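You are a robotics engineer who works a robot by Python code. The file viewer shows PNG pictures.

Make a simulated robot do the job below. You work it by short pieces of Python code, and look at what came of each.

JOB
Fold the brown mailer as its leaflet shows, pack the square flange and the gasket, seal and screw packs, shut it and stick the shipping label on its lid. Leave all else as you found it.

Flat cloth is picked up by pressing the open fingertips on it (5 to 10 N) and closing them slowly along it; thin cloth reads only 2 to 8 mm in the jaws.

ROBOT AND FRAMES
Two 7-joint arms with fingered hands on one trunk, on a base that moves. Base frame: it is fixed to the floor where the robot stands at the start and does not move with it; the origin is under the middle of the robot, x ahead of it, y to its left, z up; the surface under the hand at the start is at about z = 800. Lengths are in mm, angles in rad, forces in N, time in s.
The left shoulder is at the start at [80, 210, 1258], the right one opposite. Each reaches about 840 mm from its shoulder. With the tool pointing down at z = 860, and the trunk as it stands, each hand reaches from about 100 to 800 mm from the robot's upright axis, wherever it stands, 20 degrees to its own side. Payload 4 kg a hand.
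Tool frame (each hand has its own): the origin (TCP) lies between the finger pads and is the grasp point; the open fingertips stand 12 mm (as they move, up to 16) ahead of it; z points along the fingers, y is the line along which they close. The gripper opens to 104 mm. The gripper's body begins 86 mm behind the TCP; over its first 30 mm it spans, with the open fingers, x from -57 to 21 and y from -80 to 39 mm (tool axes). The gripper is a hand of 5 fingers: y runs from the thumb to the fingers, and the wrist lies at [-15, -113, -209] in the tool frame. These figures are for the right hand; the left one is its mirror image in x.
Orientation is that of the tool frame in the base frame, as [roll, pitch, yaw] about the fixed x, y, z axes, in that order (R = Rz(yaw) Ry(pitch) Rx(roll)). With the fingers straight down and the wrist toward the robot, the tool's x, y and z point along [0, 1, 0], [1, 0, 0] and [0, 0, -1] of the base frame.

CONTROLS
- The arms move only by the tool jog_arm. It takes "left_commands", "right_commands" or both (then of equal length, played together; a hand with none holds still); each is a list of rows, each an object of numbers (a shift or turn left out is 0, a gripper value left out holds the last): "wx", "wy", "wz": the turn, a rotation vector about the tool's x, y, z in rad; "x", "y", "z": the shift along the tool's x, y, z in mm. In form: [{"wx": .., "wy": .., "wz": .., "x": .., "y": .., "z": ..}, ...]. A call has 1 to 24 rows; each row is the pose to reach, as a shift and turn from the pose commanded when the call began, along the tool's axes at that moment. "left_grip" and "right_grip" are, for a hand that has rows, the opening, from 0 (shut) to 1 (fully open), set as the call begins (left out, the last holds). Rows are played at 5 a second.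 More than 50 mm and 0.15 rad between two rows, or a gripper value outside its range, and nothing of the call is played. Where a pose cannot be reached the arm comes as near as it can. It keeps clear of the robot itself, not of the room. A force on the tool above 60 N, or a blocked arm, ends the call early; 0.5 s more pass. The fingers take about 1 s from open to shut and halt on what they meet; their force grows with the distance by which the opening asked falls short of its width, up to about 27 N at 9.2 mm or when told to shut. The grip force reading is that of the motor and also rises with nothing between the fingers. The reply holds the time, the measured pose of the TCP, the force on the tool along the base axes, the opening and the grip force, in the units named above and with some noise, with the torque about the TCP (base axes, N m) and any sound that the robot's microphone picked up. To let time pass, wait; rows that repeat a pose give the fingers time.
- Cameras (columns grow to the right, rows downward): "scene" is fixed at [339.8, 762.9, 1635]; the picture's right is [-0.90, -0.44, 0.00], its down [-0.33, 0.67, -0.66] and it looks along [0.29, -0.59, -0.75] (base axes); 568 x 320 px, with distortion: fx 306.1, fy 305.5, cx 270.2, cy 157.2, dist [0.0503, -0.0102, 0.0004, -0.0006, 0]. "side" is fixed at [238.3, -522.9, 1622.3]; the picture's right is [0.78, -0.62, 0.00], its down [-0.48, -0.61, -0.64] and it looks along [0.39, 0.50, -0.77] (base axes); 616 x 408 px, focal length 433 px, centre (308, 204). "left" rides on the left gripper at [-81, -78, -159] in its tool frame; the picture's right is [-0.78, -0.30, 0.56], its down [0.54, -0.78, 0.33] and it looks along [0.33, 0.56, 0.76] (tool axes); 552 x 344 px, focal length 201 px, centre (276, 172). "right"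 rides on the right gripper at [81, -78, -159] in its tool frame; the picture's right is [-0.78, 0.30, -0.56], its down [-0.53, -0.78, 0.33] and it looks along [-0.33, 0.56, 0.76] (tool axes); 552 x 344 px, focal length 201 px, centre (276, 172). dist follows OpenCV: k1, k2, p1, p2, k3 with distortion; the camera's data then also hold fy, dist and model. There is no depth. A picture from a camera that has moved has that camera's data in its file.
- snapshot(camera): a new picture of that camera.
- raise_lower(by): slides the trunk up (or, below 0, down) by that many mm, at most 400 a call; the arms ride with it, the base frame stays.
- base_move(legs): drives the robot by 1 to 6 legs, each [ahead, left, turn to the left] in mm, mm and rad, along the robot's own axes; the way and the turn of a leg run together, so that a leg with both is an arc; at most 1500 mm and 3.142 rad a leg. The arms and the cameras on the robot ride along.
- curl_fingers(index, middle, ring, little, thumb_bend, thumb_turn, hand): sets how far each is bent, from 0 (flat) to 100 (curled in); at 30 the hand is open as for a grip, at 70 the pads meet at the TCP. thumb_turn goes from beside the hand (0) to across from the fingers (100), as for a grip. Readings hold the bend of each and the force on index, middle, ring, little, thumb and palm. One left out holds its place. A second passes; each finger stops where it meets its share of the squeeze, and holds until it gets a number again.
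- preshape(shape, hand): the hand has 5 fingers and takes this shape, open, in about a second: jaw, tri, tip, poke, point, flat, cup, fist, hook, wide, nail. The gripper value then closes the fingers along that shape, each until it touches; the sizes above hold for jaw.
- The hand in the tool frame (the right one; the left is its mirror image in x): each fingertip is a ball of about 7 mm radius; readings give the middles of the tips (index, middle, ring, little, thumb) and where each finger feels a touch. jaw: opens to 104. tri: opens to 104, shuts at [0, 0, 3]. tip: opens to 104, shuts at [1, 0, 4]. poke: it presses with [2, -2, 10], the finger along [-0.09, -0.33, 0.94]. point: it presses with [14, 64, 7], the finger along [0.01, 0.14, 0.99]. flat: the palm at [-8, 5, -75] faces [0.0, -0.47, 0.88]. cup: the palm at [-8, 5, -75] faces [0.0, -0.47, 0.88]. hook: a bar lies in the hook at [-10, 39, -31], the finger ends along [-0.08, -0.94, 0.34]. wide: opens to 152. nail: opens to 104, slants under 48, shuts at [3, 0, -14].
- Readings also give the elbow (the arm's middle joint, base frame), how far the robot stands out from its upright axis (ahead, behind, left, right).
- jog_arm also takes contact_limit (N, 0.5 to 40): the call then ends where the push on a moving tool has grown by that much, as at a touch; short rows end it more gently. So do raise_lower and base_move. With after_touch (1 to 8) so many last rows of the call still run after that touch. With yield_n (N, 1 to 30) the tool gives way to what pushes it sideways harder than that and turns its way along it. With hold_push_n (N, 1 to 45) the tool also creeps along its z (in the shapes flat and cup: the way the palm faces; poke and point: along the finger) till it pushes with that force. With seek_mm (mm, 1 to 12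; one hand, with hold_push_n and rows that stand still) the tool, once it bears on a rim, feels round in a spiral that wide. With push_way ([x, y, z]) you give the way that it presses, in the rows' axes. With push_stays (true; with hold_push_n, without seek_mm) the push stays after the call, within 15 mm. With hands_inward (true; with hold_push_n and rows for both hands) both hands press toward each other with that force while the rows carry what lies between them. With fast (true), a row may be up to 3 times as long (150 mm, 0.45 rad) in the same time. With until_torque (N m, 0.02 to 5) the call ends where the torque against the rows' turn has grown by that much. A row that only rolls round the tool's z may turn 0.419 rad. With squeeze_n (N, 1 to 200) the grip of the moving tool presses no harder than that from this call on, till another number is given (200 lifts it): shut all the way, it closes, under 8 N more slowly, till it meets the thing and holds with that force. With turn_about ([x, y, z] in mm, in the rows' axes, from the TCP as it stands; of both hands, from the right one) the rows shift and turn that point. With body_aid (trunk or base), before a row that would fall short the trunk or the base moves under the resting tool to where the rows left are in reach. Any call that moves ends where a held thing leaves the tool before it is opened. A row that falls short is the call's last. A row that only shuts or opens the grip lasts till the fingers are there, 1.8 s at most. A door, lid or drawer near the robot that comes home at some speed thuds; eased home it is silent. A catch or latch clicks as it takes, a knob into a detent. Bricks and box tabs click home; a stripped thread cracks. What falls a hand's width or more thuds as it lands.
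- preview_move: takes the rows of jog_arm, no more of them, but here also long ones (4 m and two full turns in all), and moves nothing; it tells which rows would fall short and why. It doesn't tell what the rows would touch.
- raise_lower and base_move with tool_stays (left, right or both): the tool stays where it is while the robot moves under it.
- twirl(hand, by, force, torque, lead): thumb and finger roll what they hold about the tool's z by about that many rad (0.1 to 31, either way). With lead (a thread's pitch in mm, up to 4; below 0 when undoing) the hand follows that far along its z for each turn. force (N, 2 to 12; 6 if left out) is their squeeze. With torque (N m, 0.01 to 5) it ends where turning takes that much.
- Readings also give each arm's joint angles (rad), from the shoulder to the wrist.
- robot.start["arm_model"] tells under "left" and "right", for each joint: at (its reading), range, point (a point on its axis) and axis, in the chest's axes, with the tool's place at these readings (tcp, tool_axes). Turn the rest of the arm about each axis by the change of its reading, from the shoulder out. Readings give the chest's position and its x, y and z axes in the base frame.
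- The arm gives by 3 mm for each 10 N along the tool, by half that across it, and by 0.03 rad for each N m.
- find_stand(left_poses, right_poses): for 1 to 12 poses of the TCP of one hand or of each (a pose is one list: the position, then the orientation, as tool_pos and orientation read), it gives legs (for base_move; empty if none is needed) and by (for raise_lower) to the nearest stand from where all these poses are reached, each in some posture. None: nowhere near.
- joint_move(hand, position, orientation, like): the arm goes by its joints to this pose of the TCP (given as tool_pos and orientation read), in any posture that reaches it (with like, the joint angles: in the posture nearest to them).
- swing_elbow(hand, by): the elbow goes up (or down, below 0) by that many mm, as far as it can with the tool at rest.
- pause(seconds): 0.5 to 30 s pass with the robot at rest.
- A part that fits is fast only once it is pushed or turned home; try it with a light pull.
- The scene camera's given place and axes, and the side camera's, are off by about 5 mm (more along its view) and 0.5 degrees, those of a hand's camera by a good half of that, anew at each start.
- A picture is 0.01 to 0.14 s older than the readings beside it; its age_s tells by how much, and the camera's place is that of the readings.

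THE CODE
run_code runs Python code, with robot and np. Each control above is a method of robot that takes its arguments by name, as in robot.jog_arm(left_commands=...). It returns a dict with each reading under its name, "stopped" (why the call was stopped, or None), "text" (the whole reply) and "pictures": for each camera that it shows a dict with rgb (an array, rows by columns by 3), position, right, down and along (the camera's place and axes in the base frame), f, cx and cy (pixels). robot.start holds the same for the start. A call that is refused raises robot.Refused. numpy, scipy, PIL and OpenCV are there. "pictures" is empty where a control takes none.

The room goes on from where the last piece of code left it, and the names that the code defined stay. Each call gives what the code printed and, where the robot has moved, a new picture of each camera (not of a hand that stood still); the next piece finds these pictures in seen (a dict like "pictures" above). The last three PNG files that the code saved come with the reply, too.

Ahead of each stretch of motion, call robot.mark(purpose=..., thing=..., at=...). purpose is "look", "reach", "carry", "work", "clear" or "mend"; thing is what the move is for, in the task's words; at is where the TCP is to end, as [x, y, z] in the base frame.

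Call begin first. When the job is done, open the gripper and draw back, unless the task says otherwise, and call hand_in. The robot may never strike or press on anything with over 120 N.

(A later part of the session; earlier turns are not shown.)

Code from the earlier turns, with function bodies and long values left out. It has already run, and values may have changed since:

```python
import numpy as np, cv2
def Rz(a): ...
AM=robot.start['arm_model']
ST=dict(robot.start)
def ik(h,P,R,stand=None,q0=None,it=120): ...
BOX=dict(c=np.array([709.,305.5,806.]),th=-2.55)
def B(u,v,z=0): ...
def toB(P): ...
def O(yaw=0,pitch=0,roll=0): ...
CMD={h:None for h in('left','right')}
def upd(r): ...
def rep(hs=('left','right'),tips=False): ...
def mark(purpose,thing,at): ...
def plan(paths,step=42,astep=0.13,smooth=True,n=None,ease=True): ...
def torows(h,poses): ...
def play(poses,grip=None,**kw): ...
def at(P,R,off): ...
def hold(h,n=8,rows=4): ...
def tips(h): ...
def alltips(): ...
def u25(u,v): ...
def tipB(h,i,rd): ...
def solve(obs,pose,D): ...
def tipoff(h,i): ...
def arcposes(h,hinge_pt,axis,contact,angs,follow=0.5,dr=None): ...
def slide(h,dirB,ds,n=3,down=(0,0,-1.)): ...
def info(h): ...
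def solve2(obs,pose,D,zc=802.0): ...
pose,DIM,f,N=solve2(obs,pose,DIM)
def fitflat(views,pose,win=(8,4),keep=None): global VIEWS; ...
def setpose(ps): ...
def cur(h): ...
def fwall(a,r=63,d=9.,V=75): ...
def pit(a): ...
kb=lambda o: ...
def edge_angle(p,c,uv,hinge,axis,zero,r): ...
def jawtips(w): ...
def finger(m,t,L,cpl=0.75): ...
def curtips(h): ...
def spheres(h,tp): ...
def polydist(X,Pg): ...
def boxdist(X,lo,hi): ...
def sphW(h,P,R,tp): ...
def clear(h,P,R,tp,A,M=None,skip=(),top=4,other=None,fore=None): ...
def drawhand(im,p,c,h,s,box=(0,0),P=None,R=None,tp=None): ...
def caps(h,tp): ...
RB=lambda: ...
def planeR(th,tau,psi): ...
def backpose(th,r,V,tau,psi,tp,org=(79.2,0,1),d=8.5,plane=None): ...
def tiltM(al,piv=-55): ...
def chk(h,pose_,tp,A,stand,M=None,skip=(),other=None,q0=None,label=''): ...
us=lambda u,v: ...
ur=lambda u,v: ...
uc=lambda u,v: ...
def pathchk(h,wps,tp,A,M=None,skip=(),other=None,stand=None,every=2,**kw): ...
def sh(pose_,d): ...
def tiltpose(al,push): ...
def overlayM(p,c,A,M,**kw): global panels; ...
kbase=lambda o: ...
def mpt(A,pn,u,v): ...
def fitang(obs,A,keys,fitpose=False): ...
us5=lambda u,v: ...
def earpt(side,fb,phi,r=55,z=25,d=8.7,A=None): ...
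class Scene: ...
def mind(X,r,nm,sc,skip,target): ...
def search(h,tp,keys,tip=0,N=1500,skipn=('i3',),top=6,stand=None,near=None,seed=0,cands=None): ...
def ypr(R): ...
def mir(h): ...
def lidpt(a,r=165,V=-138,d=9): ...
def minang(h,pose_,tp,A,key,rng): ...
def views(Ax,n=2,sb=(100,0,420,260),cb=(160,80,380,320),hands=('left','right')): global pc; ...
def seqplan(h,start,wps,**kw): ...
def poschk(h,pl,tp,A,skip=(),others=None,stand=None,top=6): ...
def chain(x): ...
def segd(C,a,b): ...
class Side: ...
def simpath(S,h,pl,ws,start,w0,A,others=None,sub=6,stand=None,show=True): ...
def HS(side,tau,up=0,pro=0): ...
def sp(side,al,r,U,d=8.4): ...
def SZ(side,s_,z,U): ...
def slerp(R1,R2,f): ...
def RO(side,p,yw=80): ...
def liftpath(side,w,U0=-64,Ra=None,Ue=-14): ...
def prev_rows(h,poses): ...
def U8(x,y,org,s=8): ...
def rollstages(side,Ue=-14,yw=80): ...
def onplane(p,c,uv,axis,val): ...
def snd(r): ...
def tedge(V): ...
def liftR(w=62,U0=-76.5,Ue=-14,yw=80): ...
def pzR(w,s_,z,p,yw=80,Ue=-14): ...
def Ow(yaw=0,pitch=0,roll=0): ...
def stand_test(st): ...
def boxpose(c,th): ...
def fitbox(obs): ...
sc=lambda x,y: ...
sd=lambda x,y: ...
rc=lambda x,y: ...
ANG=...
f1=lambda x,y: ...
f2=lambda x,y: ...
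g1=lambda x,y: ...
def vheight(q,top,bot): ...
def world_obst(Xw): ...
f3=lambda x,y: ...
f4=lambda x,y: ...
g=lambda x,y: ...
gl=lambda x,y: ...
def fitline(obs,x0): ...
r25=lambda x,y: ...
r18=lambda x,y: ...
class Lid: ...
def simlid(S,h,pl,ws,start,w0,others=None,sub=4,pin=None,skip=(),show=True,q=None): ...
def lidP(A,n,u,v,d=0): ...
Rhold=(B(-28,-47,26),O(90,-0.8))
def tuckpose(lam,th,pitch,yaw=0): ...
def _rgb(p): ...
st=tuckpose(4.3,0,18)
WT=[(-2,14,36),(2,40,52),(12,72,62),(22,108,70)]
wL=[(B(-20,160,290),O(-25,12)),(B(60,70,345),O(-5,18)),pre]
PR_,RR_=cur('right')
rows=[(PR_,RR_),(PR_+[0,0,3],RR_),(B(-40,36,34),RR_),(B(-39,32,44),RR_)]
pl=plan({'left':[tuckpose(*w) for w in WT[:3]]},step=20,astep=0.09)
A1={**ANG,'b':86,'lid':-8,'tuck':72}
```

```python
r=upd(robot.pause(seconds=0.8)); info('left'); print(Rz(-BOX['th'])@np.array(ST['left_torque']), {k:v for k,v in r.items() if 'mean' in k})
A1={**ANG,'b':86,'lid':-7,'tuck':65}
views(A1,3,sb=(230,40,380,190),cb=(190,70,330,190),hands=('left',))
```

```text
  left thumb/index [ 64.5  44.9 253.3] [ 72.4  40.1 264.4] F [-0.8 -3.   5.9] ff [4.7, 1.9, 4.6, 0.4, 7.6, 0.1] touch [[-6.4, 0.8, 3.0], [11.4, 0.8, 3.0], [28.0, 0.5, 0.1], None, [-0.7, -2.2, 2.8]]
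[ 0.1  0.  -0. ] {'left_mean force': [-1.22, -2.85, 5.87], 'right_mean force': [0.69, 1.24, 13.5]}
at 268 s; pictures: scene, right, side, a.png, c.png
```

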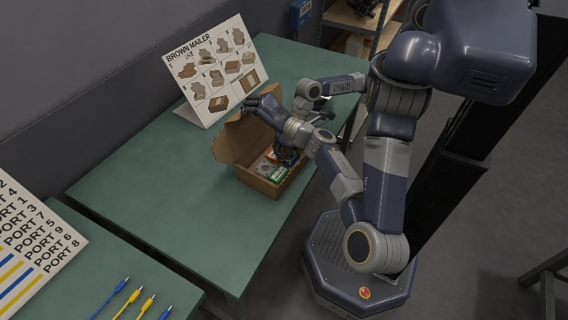

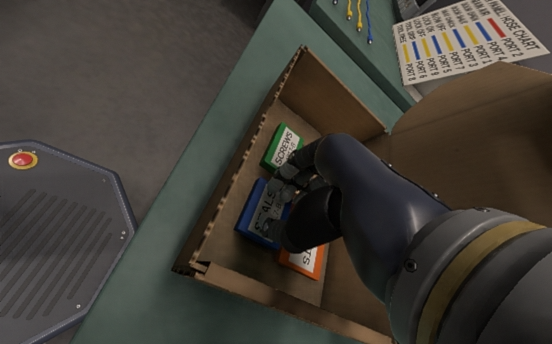

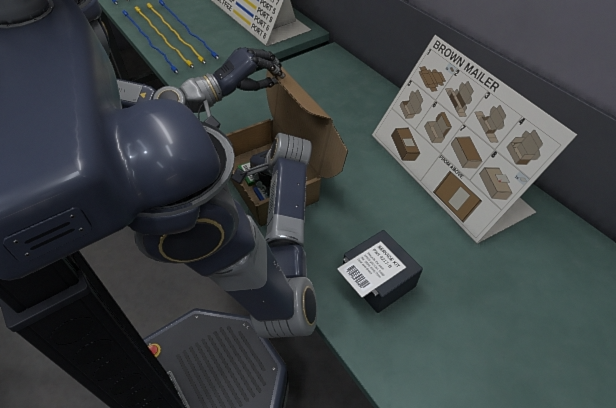

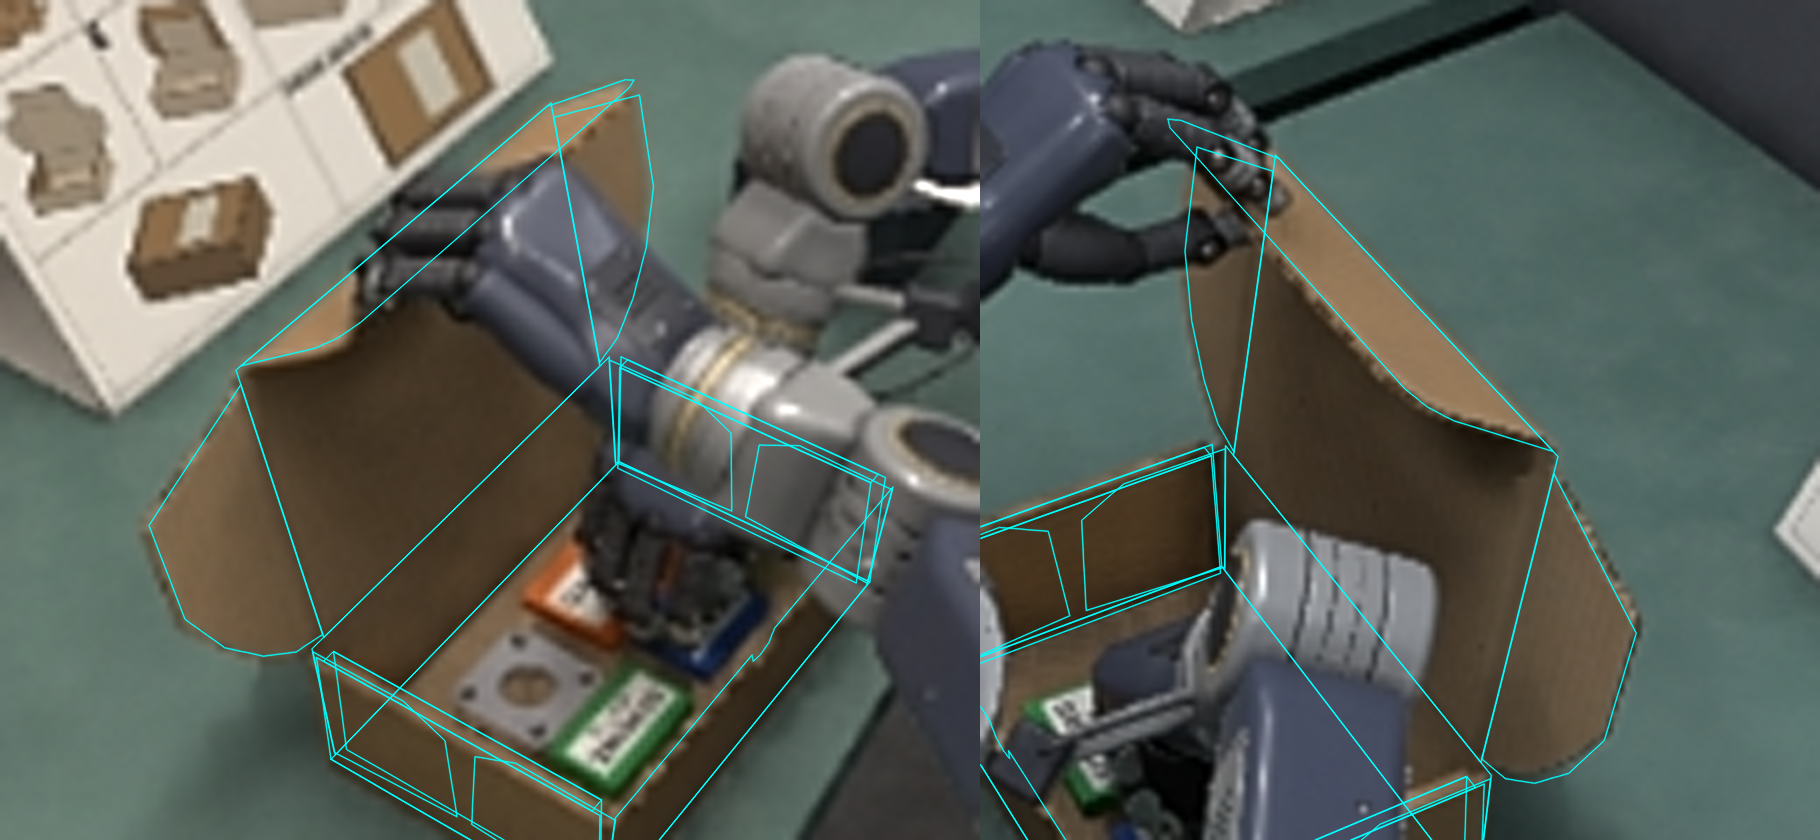

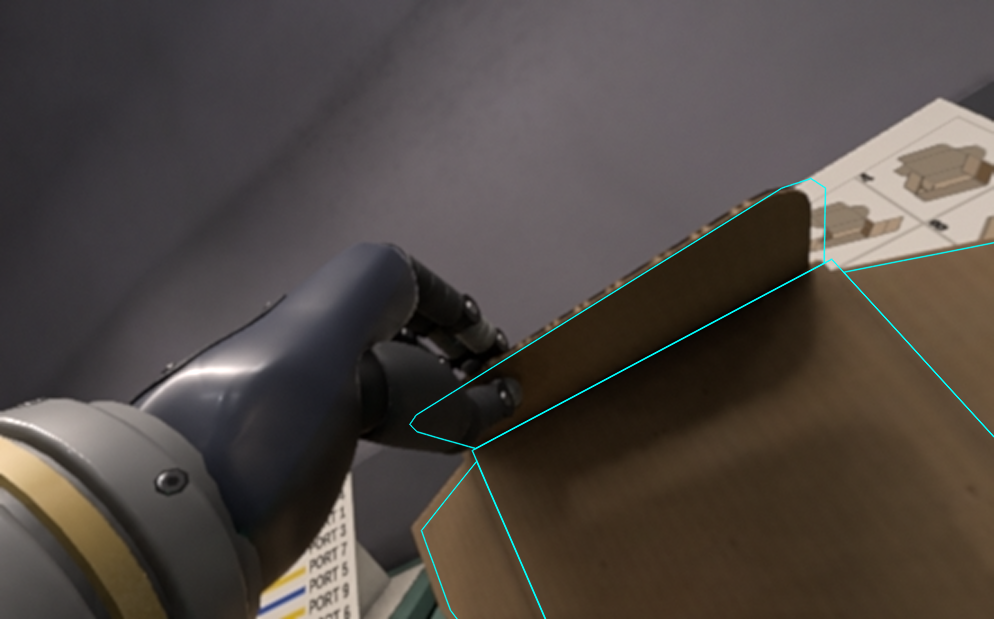

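```python
pl=plan({'left':[tuckpose(17,92,67),tuckpose(22,110,70)]},step=18,astep=0.09)
prev_rows('left',pl['left'])
play(pl)
rep(); info('left'); print(toB(np.array(ST['left_elbow'])))
A1={**ANG,'b':86,'lid':-17,'tuck':104}
views(A1,3,sb=(230,40,380,190),cb=(190,70,330,190),hands=('left',))
```

```text
4 every row is in reach
left fingertips at the last pose, as now bent (base frame): [[729.0, 154.0, 1025.0], [732.0, 170.0, 1026.0], [732.0, 188.0, 1027.0], [722.0, 204.0, 1034.0], [724.0, 160.0, 1014.0]]
t 268.8 stopped: None {}
  left box [ 86.3  44.5 225.7] F [-1.5 -1.1  5.1] w 0.4 gf 8.9 ff [6.3, 2.7, 4.0, 0.0, 7.8, 0.1] q [1.6, 0.87, -2.49, 1.93, -1.7, -1.0, 2.23]
  right box [-28.5 -46.9  26.8] F [-0.3  1.8 15.2] w 31.6 gf 0.0 ff [8.0, 0.5, 0.0, 0.0, 6.7, 0.1] q [0.24, 0.37, -1.13, 1.56, 0.68, -1.17, -0.6]
  left thumb/index [ 86.1  44.3 215.8] [ 91.5  38.8 229.4] F [-1.5 -1.1  5.1] ff [6.3, 2.7, 4.0, 0.0, 7.8, 0.1] touch [[-6.1, 1.1, 5.3], [10.3, 1.5, 5.9], [27.1, -1.2, 1.6], None, [-0.9, -3.5, 0.2]]
[-345.9  272.   277.1]
at 269 s; pictures: scene, right, left, side, a.png, c.png
```

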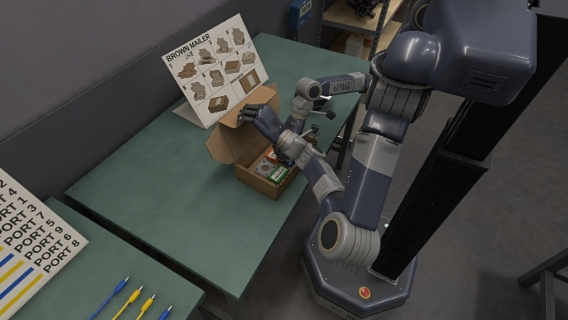

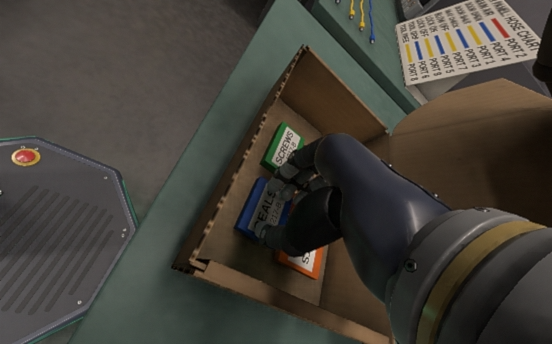

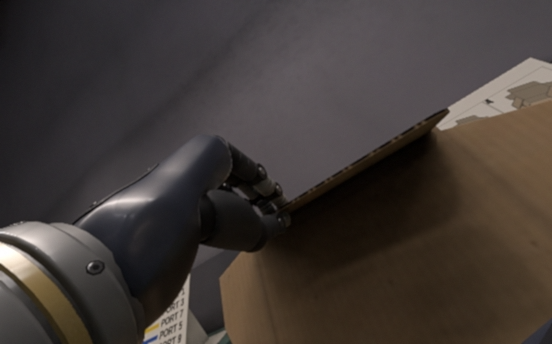

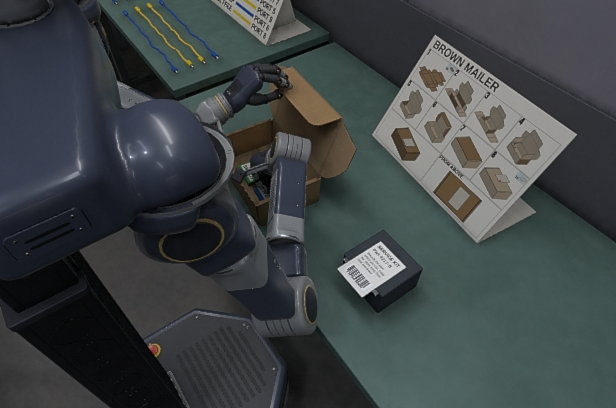

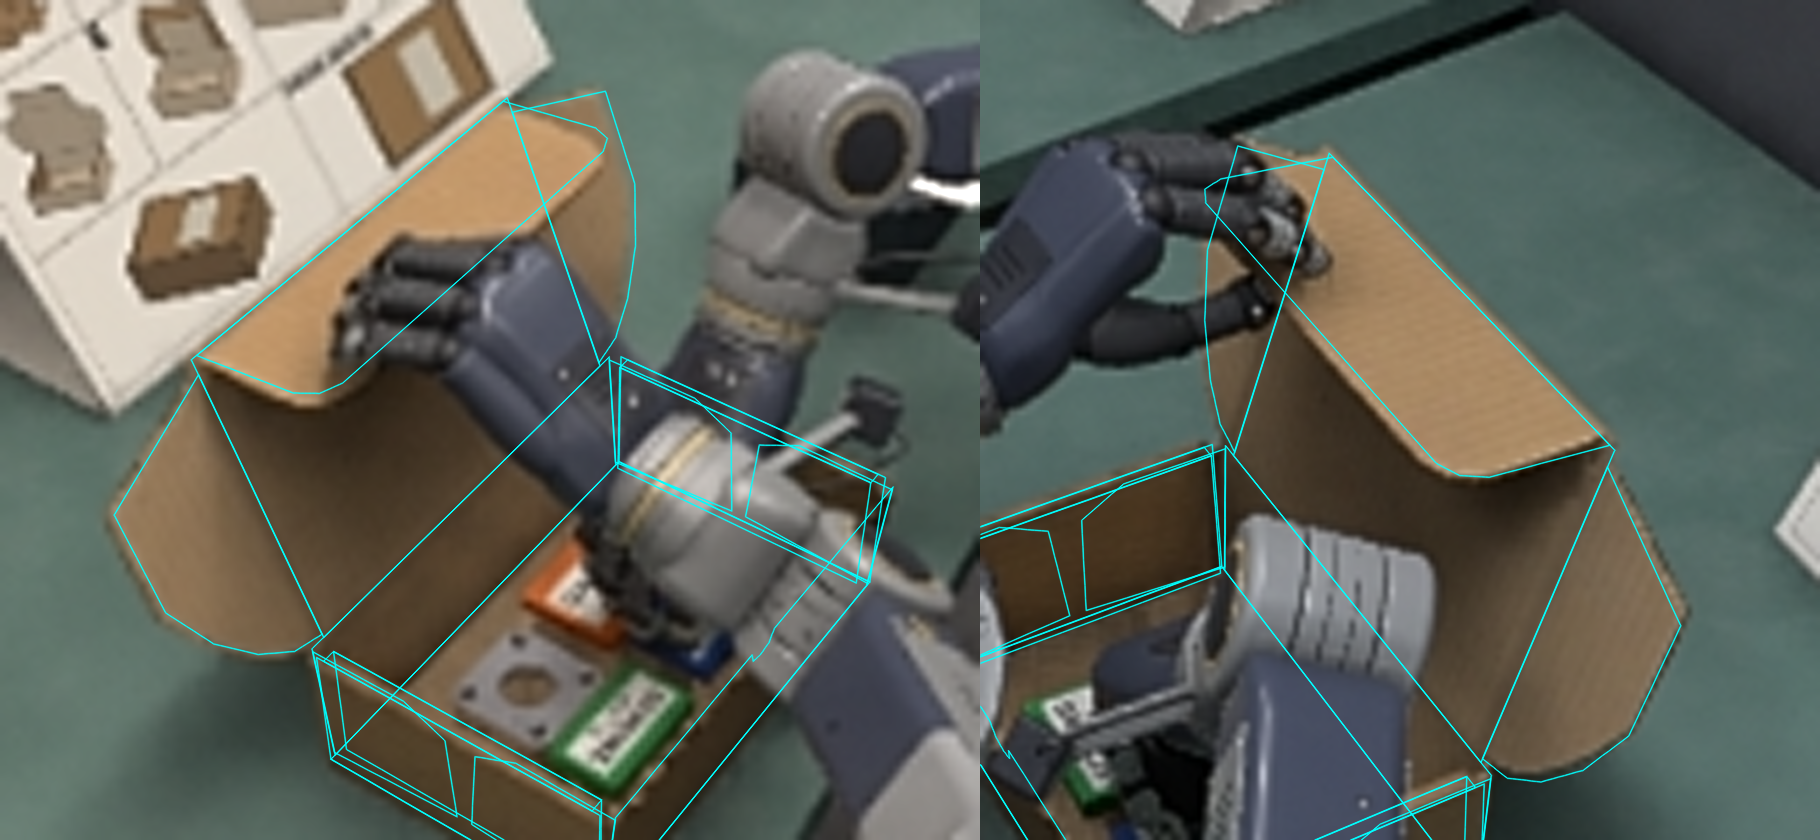

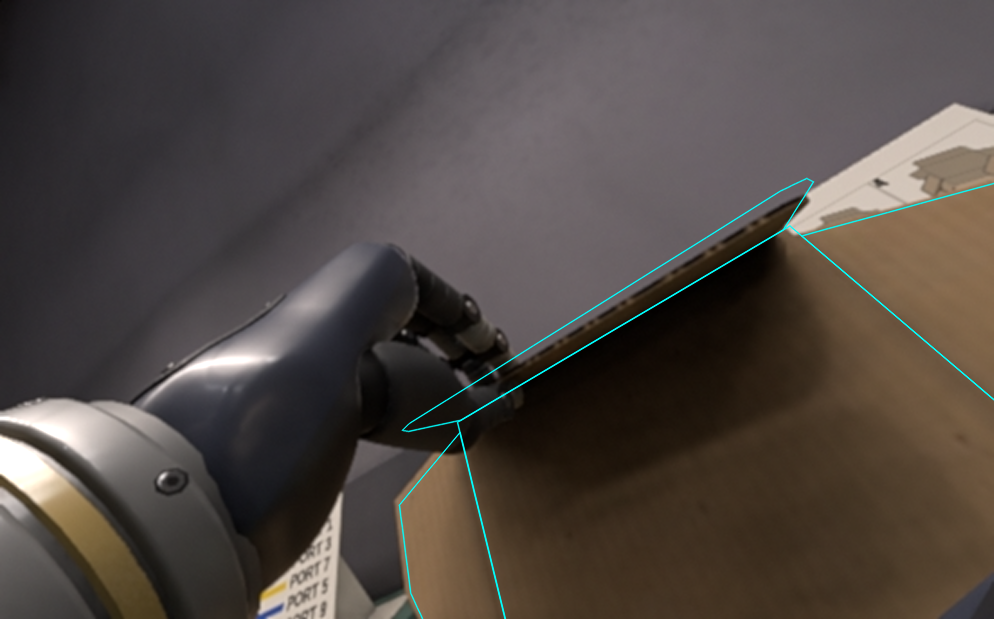

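```python
import copy
print(Lid.K,Lid.L)
def mkS(x,x0):
    S=Lid(ANG); S.x=np.array(x,float); S.x0=np.array(x0,float); return S
def dustpose(h,lam,phi,yaw,roll=60,s=58,r=45,off=8.4,w=44,pitch=0,tipi=0):
    sg=1 if h=='left' else -1
    b=np.clip(90-lam,86,90); n='dL' if sg>0 else 'dR'; A={**ANG,'b':b,'lid':90-lam-b,n:phi}
    P=lidP(A,n,DIM['hb']+s,sg*(DIM['d']+r),off)
    t=jawtips(w)[tipi]*[-sg,1,1]
    return at(P,O(sg*yaw,pitch,-sg*roll),t)
print(toB(lidP({**ANG,'b':90,'lid':0},'dL',DIM['hb']+58,DIM['d']+45,8.4)))
oR=sphW('right',*Rhold,jawtips(30))
S=mkS([86,-17.5,110,0,0],[89.2,-3.5,67,0,0])
P0,R0c=cur('left')
wrel=[(B(50,47,248),O(0,64)),(B(8,62,256),O(0,55,-8)),(B(-8,150,225),O(0,28,-35)),(B(45,205,175),O(0,8,-55)),dustpose('left',4.3,0,0,off=18,r=50)]
plr=seqplan('left',(P0,R0c),wrel)
ws=[min(44,12+16*i) for i in range(len(plr))]
tr=simlid(S,'left',plr,ws,(P0,R0c),3,others=oR)
for p in plr: print(toB(p[0]).round(), clear('left',*p,jawtips(44),S.A(),top=2))
WD=[(-4,20,3),(-10,45,8),(-8,70,15),(0,95,25),(10,118,35),(17,138,42)]
pld=seqplan('left',plr[-1],[dustpose('left',*w) for w in WD],step=16,astep=0.1)
S2=copy.deepcopy(S)
tr=simlid(S2,'left',pld,[44]*len(pld),plr[-1],44,others=oR)
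```

```text
['b', 'lid', 'tuck', 'dL', 'dR'] [183.8 171.8 166.5 108.8 108.8]
[ 87.6 159.4 135.9]
0 w 12 [89, -4, 82, 0, 0] {} | mg 0.04 e0 [(50, 'other', 'cam'), (105, 'f', 'wrist')]
1 w 28 [89, -4, 67, 0, 0] {} | mg 0.02 e25 [(76, 'other', 'cam'), (146, 'f', 'wrist')]
2 w 44 [89, -4, 67, 0, 0] {} | mg 0.02 e46 [(110, 'other', 'cam'), (154, 'f', 't2')]
3 w 44 [89, -4, 67, 0, 0] {} | mg 0.02 e21 [(128, 'other', 't3'), (152, 'iL', 't3')]
4 w 44 [89, -4, 67, 0, 0] {} | mg 0.02 e2 [(135, 'other', 't3'), (146, 'iL', 't3')]
5 w 44 [89, -4, 67, 0, 0] {} | mg 0.06 e0 [(139, 'iL', 't3'), (139, 'pL', 't3')]
6 w 44 [89, -4, 67, 0, 0] {} | mg 0.02 e8 [(133, 'iL', 't3'), (133, 'pL', 't3')]
7 w 44 [89, -4, 67, 0, 0] {} | mg 0.02 e21 [(128, 'iL', 't3'), (128, 'pL', 't3')]
8 w 44 [89, -4, 67, 0, 0] {} | mg 0.02 e38 [(124, 'pL', 't3'), (124, 'sL', 't3')]
9 w 44 [89, -4, 67, 0, 0] {} | mg 0.02 e75 [(120, 'pL', 't3'), (120, 'sL', 't3')]
10 w 44 [89, -4, 67, 0, 0] {} | mg 0.02 e113 [(118, 'pL', 't3'), (118, 'sL', 't3')]
11 w 44 [89, -4, 67, 0, 0] {} | mg 0.02 e147 [(114, 'pL', 't3'), (114, 'sL', 't3')]
12 w 44 [89, -4, 67, 0, 0] {} | mg 0.02 e177 [(102, 'pL', 't3'), (102, 'sL', 't3')]
13 w 44 [89, -3, 67, 0, 0] {} | mg 0.02 e190 [(69, 'pL', 't3'), (69, 'sL', 't3')]
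14 w 44 [89, -4, 67, 0, 0] {} | mg 0.02 e194 [(57, 'pL', 't3'), (57, 'sL', 't3')]
[ 72.  45. 236.] [(14, 'tuck', 'l3'), (18, 'lid', 't3')]
[ 39.  49. 251.] [(12, 'tuck', 'm3'), (47, 'lid', 'm3')]
[ 11.  58. 256.] [(4, 'tuck', 'm3'), (67, 'lid', 'm3')]
[  6.  72. 255.] [(2, 'tuck', 'm3'), (68, 'lid', 'm3')]
[  3.  88. 252.] [(0, 'tuck', 'm3'), (66, 'lid', 'm3')]
[ -1. 106. 246.] [(2, 'tuck', 'i3'), (64, 'lid', 'm3')]
[ -4. 124. 239.] [(15, 'tuck', 'i3'), (66, 'dL', 'm3')]
[ -6. 140. 231.] [(32, 'tuck', 'i3'), (65, 'dL', 'm3')]
[ -8. 155. 222.] [(47, 'tuck', 'i3'), (64, 'dL', 'm3')]
[ -0. 171. 213.] [(54, 'dL', 'm3'), (63, 'tuck', 'i3')]
[ 15. 188. 201.] [(38, 'dL', 'i3'), (78, 'lid', 'i3')]
[ 34. 201. 186.] [(23, 'dL', 'i3'), (80, 'lid', 'i3')]
[ 52. 202. 166.] [(9, 'dL', 'i3'), (76, 'lid', 'i3')]
[ 72. 180. 140.] [(7, 'dL', 'i3'), (53, 'lid', 'i3')]
[ 78. 171. 131.] [(14, 'dL', 'i3'), (46, 'lid', 'i3')]
0 w 44 [89, -4, 67, 0, 0] {} | mg 0.02 e191 [(57, 'pL', 't3'), (57, 'sL', 'm3')]
1 w 44 [90, 0, 67, 4, 0] {'dL:i3': 0.2} | mg 0.02 e187 [(53, 'pL', 'm3'), (53, 'sL', 'm3')]
2 w 44 [91, 7, 67, 14, 0] {'dL:i3': 0.6, 'dL:m3': 0.2} | mg 0.02 e183 [(51, 'pL', 'm3'), (51, 'sL', 'm3')]
3 w 44 [91, 13, 67, 25, 0] {'dL:i3': 0.7, 'dL:m3': 0.7} | mg 0.02 e172 [(47, 'pL', 'm3'), (47, 'sL', 'm3')]
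4 w 44 [92, 19, 67, 36, 0] {'dL:i3': 0.9, 'dL:m3': 1.2} | mg 0.02 e156 [(41, 'pL', 'm3'), (41, 'sL', 'm3')]
5 w 44 [92, 28, 67, 45, 0] {'dL:i3': 0.8, 'dL:m3': 2.3} | mg 0.02 e130 [(32, 'pL', 'r3'), (32, 'sL', 'r3')]
6 w 44 [92, 26, 67, 67, 0] {'dL:i3': 5.4, 'dL:t1': 0.3} | mg 0.02 e95 [(26, 'pL', 'r3'), (26, 'sL', 'r3')]
7 w 44 [85, 3, 67, 96, 0] {'dL:i3': 2.1} | mg 0.02 e59 [(24, 'pL', 'r3'), (24, 'sL', 'r3')]
8 w 44 [85, -9, 67, 105, 0] {'dL:i3': 1.9} | mg 0.02 e39 [(26, 'pL', 'l3'), (26, 'sL', 'l3')]
9 w 44 [85, -14, 67, 115, 0] {'dL:i3': 2.0} | mg 0.02 e37 [(24, 'pL', 'l3'), (24, 'sL', 'l3')]
10 w 44 [85, -18, 67, 126, 0] {'dL:i3': 2.1} | mg 0.02 e17 [(25, 'iL', 'l3'), (25, 'pL', 'l3')]
11 w 44 [85, -20, 67, 130, 0] {'dL:i3': 2.0} | mg 0.02 e7 [(25, 'iL', 'l3'), (25, 'pL', 'l3')]
at 269 s; pictures: none, as the robot has not moved
```

```python
print(np.round(AM['left']['range'],2).tolist()); print(np.round(AM['right']['range'],2).tolist())
prev_rows('left',plr)
prev_rows('left',plr+pld)
rng=np.random.default_rng(0)
def iksols(h,P,R,n=25):
    rg=np.array(AM[h]['range']); out=[]
    for i in range(n):
        q0=rg[:,0]+(rg[:,1]-rg[:,0])*rng.uniform(.15,.85,7)
        s=ik(h,P,R,None,q0=q0,it=90)
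        if s['err']<1 and s['aerr']<1: out.append(s)
    out.sort(key=lambda s:-s['margin']); res=[]
    for s in out:
        if all(np.abs(s['q']-t['q']).max()>.6 for t in res): res.append(s)
    for s in res[:5]: print('   ',np.round(s['q'],2).tolist(),'mg %.2f'%s['margin'],toB(s['elbow']).round())
    return res
for nm,p in (('now',(P0,R0c)),('d0',plr[-1]),('d70',dustpose('left',-8,70,15)),('d138',pld[-1])):
    print(nm); iksols('left',*p)
```

```text
[[-1.87, 1.87], [-1.15, 2.16], [-2.57, 2.57], [0.03, 2.57], [-2.86, 2.86], [-2.01, 2.01], [-3.0, 3.0]]
[[-1.87, 1.87], [-1.15, 2.16], [-2.57, 2.57], [0.03, 2.57], [-2.86, 2.86], [-2.01, 2.01], [-3.0, 3.0]]
15 left hand would fall short: row 2, 3, 4, 7, 8, 9, 10, 11, 12, 13, 14, 15 (row 2: joint 3 at its end (1 is at the shoulder); short by 23.0 mm and 0.07 rad; another posture of the arm reaches the last pose; with body_aid the robot looks for a place from which the rows are in reach)
left fingertips at the last pose, as now bent (base frame): [[738.0, 280.0, 933.0], [740.0, 288.0, 919.0], [740.0, 300.0, 907.0], [747.0, 318.0, 899.0], [725.0, 286.0, 929.0]]
27 left hand would fall short: row 2, 3, 4, 6, 7, 8, 9, 10, 11, 12, 13, 14, 15, 16, 17, 18, 19, 20, 21, 22 (row 2: joint 3 at its end (1 is at the shoulder); short by 23.0 mm and 0.07 rad; another posture of the arm reaches the last pose; with body_aid the robot looks for a place from which the rows are in reach)
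left fingertips at the last pose, as now bent (base frame): [[690.0, 192.0, 942.0], [686.0, 200.0, 928.0], [678.0, 208.0, 916.0], [671.0, 227.0, 909.0], [677.0, 188.0, 938.0]]
now
    [-0.54, -0.47, 0.36, 1.91, 0.41, 0.41, -0.26] mg 0.66 [-446.   94.  201.]
    [-0.05, -0.43, 0.07, 1.91, -0.26, 0.39, 0.3] mg 0.65 [-447.   27.  194.]
    [0.9, -0.53, -0.48, 1.91, -1.14, 0.69, 0.95] mg 0.63 [-402. -100.  209.]
    [0.95, -0.54, -0.51, 1.91, 1.97, -0.71, -2.17] mg 0.61 [-397. -107.  211.]
    [-1.41, 0.9, 2.48, 1.91, -1.68, 1.32, 1.07] mg 0.09 [-253. -205.  286.]
d0
    [1.35, 0.69, -1.1, 1.14, 1.77, -1.37, -0.31] mg 0.51 [-302.  221.  223.]
    [1.34, 1.28, -2.08, 1.14, -0.19, 0.94, 2.38] mg 0.49 [-287.  326.  384.]
    [0.81, 0.49, -0.07, 1.14, 1.19, -1.72, -0.34] mg 0.28 [-231.  134.  186.]
    [0.82, 0.49, -0.08, 1.14, -1.94, 1.72, 2.81] mg 0.20 [-232.  135.  186.]
    [0.28, 1.4, 2.28, 1.14, 2.12, 1.82, 1.8] mg 0.19 [-24. 134. 422.]
d70
    [-0.98, -0.48, 1.49, 1.64, 1.6, -1.23, -0.15] mg 0.68 [-409.  129.  194.]
    [1.18, 0.07, -0.26, 1.64, 1.18, -1.66, -0.23] mg 0.34 [-310.   38.  159.]
    [0.46, 0.07, 0.51, 1.64, 1.13, -1.71, -0.25] mg 0.30 [-296.   30.  159.]
    [1.67, 1.38, -2.36, 1.64, 0.17, 0.55, 2.02] mg 0.20 [-378.  324.  417.]
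    [-0.08, 0.13, 1.12, 1.64, -2.09, 1.78, 2.85] mg 0.15 [-273.   18.  161.]
d138
    [0.3, -0.38, 0.17, 2.03, 0.96, -0.82, 0.22] mg 0.54 [-423.  -18.  188.]
    [0.98, -0.4, -0.3, 2.03, 0.91, -1.03, 0.03] mg 0.54 [-373.  -81.  191.]
    [-0.58, -0.58, 0.68, 2.03, 0.88, -0.47, 0.66] mg 0.54 [-468.  105.  216.]
    [-0.68, -0.62, 0.72, 2.03, -2.32, 0.41, -2.37] mg 0.53 [-470.  126.  225.]
    [-0.94, -0.78, 0.78, 2.03, 0.43, -0.27, 1.34] mg 0.37 [-464.  191.  257.]
at 269 s; pictures: scene, side
```

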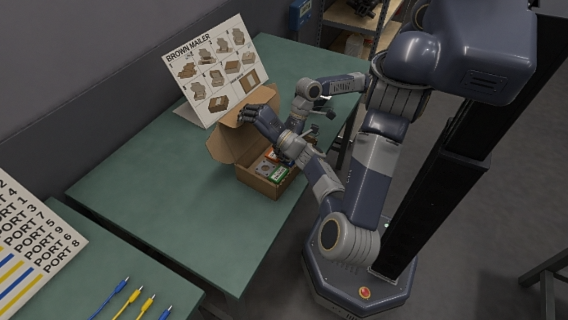

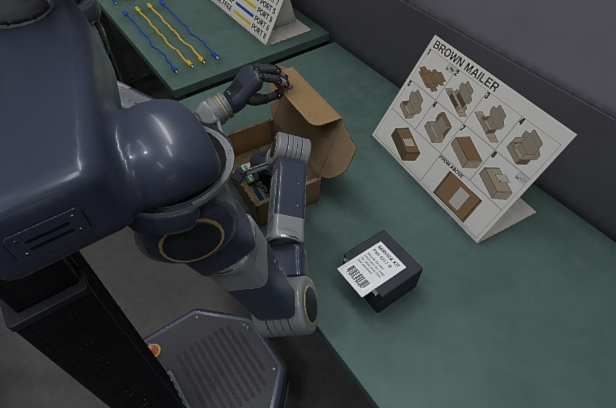

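```python
def pv(h,poses):
    idx=np.unique(np.linspace(0,len(poses)-1,min(len(poses),24)).round().astype(int))
    t=robot.preview_move(**{h+'_commands':torows(h,[poses[i] for i in idx])})['text']; return t.split('\n')[0][:230]
d0=dustpose('left',4.3,0,0,off=18,r=50)
cands={
 'A':[(B(55,50,252),O(0,58)),(B(25,75,275),O(0,38)),(B(20,160,270),O(0,15,-10)),(B(50,215,200),O(0,5,-38)),d0],
 'B':[(B(55,50,252),O(0,55)),(B(30,90,285),O(0,30)),(B(30,180,270),O(0,5,-5)),(B(55,215,200),O(0,0,-35)),d0],
 'C':[(B(55,50,252),O(5,58)),(B(25,90,275),O(15,38)),(B(20,170,270),O(20,15,-10)),(B(50,215,200),O(10,5,-38)),d0],
 'D':[(B(55,50,252),O(0,58)),(B(25,90,275),O(0,38,8)),(B(20,170,270),O(10,12,0)),(B(50,215,200),O(10,0,-35)),d0],
}
for k,w in cands.items():
    p=seqplan('left',(P0,R0c),w); print(k,len(p),pv('left',p)); print('   ',pv('left',p+pld))
```

```text
A 16 left hand would fall short: row 7 (row 7: the arm would meet the robot's body; short by 10.0 mm and 0.035 rad; another posture of the arm reaches the last pose; with body_aid the robot looks for a place from which the rows are in 
    left hand would fall short: row 6, 21, 22, 23, 24 (row 6: the arm would meet the robot's body; short by 10.0 mm and 0.035 rad; another posture of the arm reaches the last pose; with body_aid the robot looks for a place from which 
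B 18 left hand would fall short: row 7 (row 7: the arm would meet the robot's body; short by 12.0 mm and 0.07 rad; another posture of the arm reaches the last pose; with body_aid the robot looks for a place from which the rows are in r
    left hand would fall short: row 6 (row 6: the arm would meet the robot's body; short by 12.0 mm and 0.07 rad; another posture of the arm reaches the last pose; with body_aid the robot looks for a place from which the rows are in r
C 18 left hand would fall short: row 6, 7, 8, 9, 10, 11 (row 6: the arm would meet the robot's body; short by 12.0 mm and 0.07 rad; another posture of the arm reaches the last pose; with body_aid the robot looks for a place from which 
    left hand would fall short: row 5, 6, 7, 8, 9, 21, 22, 23, 24 (row 5: the arm would meet the robot's body; short by 12.0 mm and 0.07 rad; another posture of the arm reaches the last pose; with body_aid the robot looks for a place 
D 19 left hand would fall short: row 8 (row 8: the arm would meet the robot's body; short by 10.0 mm and 0.052 rad; another posture of the arm reaches the last pose; with body_aid the robot looks for a place from which the rows are in 
    left hand would fall short: row 6 (row 6: the arm would meet the robot's body; short by 10.0 mm and 0.052 rad; another posture of the arm reaches the last pose; with body_aid the robot looks for a place from which the rows are in
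at 269 s; pictures: scene, side
```

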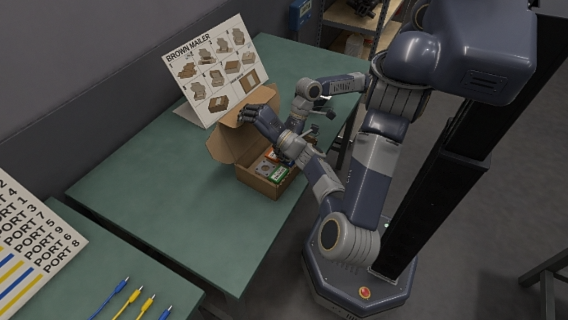

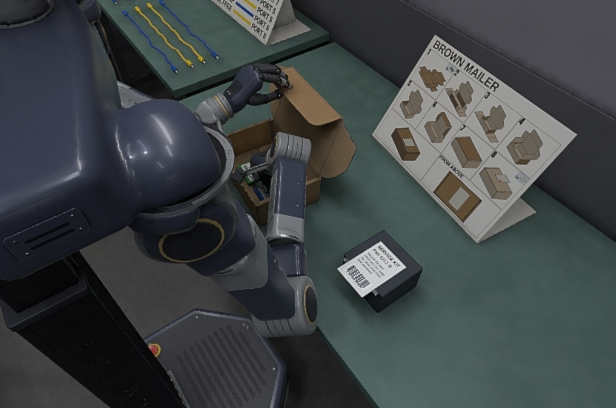

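```python
cands={
 'E':[(B(60,52,248),O(0,58)),(B(52,100,258),O(0,42)),(B(52,165,258),O(0,20,-3)),(B(62,218,205),O(0,2,-30)),d0],
 'F':[(B(60,55,248),O(0,60)),(B(52,120,256),O(0,48)),(B(55,190,240),O(0,22,-5)),(B(66,220,185),O(0,2,-35)),d0],
 'G':[(B(60,55,248),O(0,60)),(B(52,130,254),O(5,52)),(B(58,200,225),O(10,28,-8)),(B(68,220,175),O(5,5,-38)),d0],
}
for k,w in cands.items():
    p=seqplan('left',(P0,R0c),w); print(k,len(p),pv('left',p)); print('   ',pv('left',p+pld))
    S=mkS([86,-17.5,110,0,0],[89.2,-3.5,67,0,0])
    ws=[min(44,12+16*i) for i in range(len(p))]
    tr=simlid(S,'left',p,ws,(P0,R0c),3,others=oR,show=False)
    print(np.round(tr[:,1:4]).astype(int).tolist())
    print([clear('left',*q,jawtips(44),S.A(),top=1)[0] for q in p])
```

```text
E 17 left hand would fall short: row 7 (row 7: the arm would meet the robot's body; short by 10.0 mm and 0.07 rad; another posture of the arm reaches the last pose; with body_aid the robot looks for a place from which the rows are in r
    left hand would fall short: row 6 (row 6: the arm would meet the robot's body; short by 10.0 mm and 0.07 rad; another posture of the arm reaches the last pose; with body_aid the robot looks for a place from which the rows are in r
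[[-4, 86, 0], [-4, 67, 0], [-4, 67, 0], [-4, 67, 0], [-4, 67, 0], [-4, 67, 0], [-4, 67, 0], [-4, 67, 0], [-4, 67, 0], [-4, 67, 0], [-4, 67, 0], [-4, 67, 0], [-4, 67, 0], [-4, 67, 0], [-4, 67, 0], [-4, 67, 0], [-4, 67, 0]]
[(13, 'lid', 't3'), (19, 'tuck', 'i3'), (17, 'tuck', 't3'), (15, 'tuck', 't3'), (15, 'tuck', 't3'), (24, 'tuck', 'i3'), (38, 'tuck', 'i3'), (46, 'dL', 'i3'), (43, 'dL', 'i3'), (35, 'dL', 'i3'), (26, 'dL', 'i3'), (22, 'dL', 'i3'), (19, 'dL', 'i3'), (14, 'dL', 'i3'), (8, 'dL', 'i3'), (12, 'dL', 'i3'), (14, 'dL', 'i3')]
F 16 left hand would fall short: row 7, 9 (row 7: the arm would meet the robot's body; short by 15.0 mm and 0.122 rad; another posture of the arm reaches the last pose; with body_aid the robot looks for a place from which the rows are 
    left hand would fall short: row 6, 8 (row 6: the arm would meet the robot's body; short by 15.0 mm and 0.122 rad; another posture of the arm reaches the last pose; with body_aid the robot looks for a place from which the rows are 
[[-4, 83, 0], [-4, 67, 0], [-4, 67, 0], [-4, 67, 0], [-4, 67, 0], [-4, 67, 0], [-4, 67, 0], [-4, 67, 0], [-4, 67, 0], [-4, 67, 0], [-4, 67, 0], [-4, 67, 0], [-4, 67, 0], [-4, 67, 0], [-4, 67, 0], [-4, 67, 0]]
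[(15, 'tuck', 'l3'), (20, 'tuck', 't3'), (17, 'tuck', 't3'), (24, 'tuck', 'i3'), (37, 'tuck', 'i3'), (44, 'dL', 'i3'), (39, 'dL', 'i3'), (33, 'dL', 'i3'), (26, 'dL', 'i3'), (22, 'dL', 'i3'), (22, 'dL', 'i3'), (24, 'dL', 'i3'), (19, 'dL', 'i3'), (10, 'dL', 'i3'), (12, 'dL', 'i3'), (14, 'dL', 'i3')]
G 17 every row is in reach
    left hand would fall short: row 22 (row 22: joint 1 at its end (1 is at the shoulder); short by 13.0 mm and 0.07 rad; another posture of the arm reaches the last pose; with body_aid the robot looks for a place from which the rows 
[[-4, 83, 0], [-4, 67, 0], [-4, 67, 0], [-4, 67, 0], [-4, 67, 0], [-4, 67, 0], [-4, 67, 0], [-4, 67, 0], [-4, 67, 0], [-4, 67, 0], [-4, 67, 0], [-4, 67, 0], [-4, 67, 0], [-4, 67, 0], [-4, 67, 0], [-4, 67, 0], [-4, 67, 0]]
[(15, 'tuck', 'l3'), (20, 'tuck', 'i3'), (19, 'tuck', 't3'), (26, 'tuck', 'i3'), (44, 'tuck', 'i3'), (43, 'dL', 'i3'), (36, 'dL', 'i3'), (29, 'dL', 'i3'), (25, 'dL', 'i3'), (24, 'dL', 'i3'), (26, 'dL', 'i3'), (27, 'dL', 'i3'), (28, 'dL', 'i3'), (22, 'dL', 'i3'), (12, 'dL', 'i3'), (12, 'dL', 'i3'), (14, 'dL', 'i3')]
at 269 s; pictures: scene, side
```

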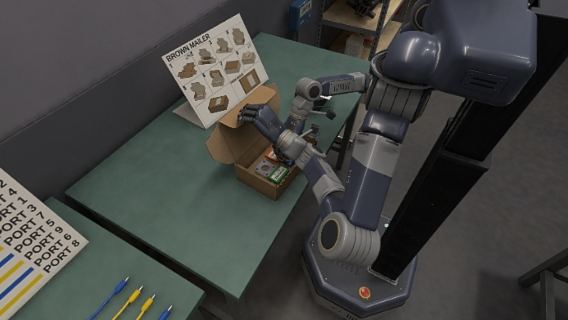

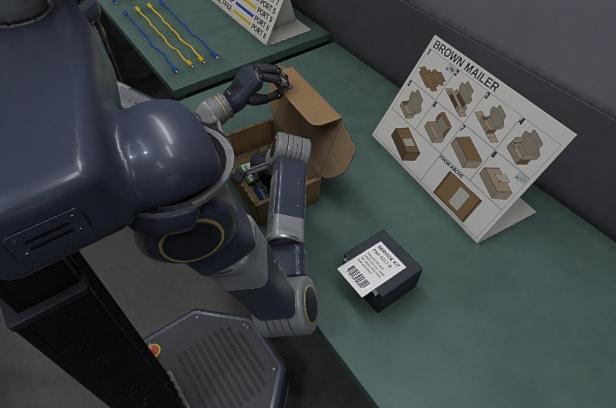

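```python
p=seqplan('left',(P0,R0c),cands['G'][:3]+[(B(70,216,165),O(3,3,-46))])
print(len(p),pv('left',p))
mark('reach','left dust flap of the mailer',p[-1][0])
play({'left':p},grip={'left':0.42})
rep(); print(toB(np.array(ST['left_elbow'])))
A1={**ANG,'b':88,'lid':-5,'tuck':67}
views(A1,3,sb=(230,40,380,190),cb=(190,70,330,190),hands=('left','right'))
```

```text
15 every row is in reach
t 272.4 stopped: None {}
  left box [ 67.3 217.  164.3] F [ 0.6 -0.4 -0.4] w 42.6 gf 0.1 ff [0.1, 0.0, 0.1, 0.1, 0.1, 0.0] q [1.48, 1.49, -2.08, 1.38, -0.28, 0.72, 2.42]
  right box [-28.2 -46.9  26.7] F [-0.1 -0.7 13.1] w 32.6 gf 0.1 ff [13.4, 0.2, 0.0, 0.1, 0.0, 0.0] q [0.24, 0.37, -1.13, 1.56, 0.69, -1.17, -0.61]
[-325.8  335.4  442.3]
at 272 s; pictures: scene, left, side, a.png, c.png
```

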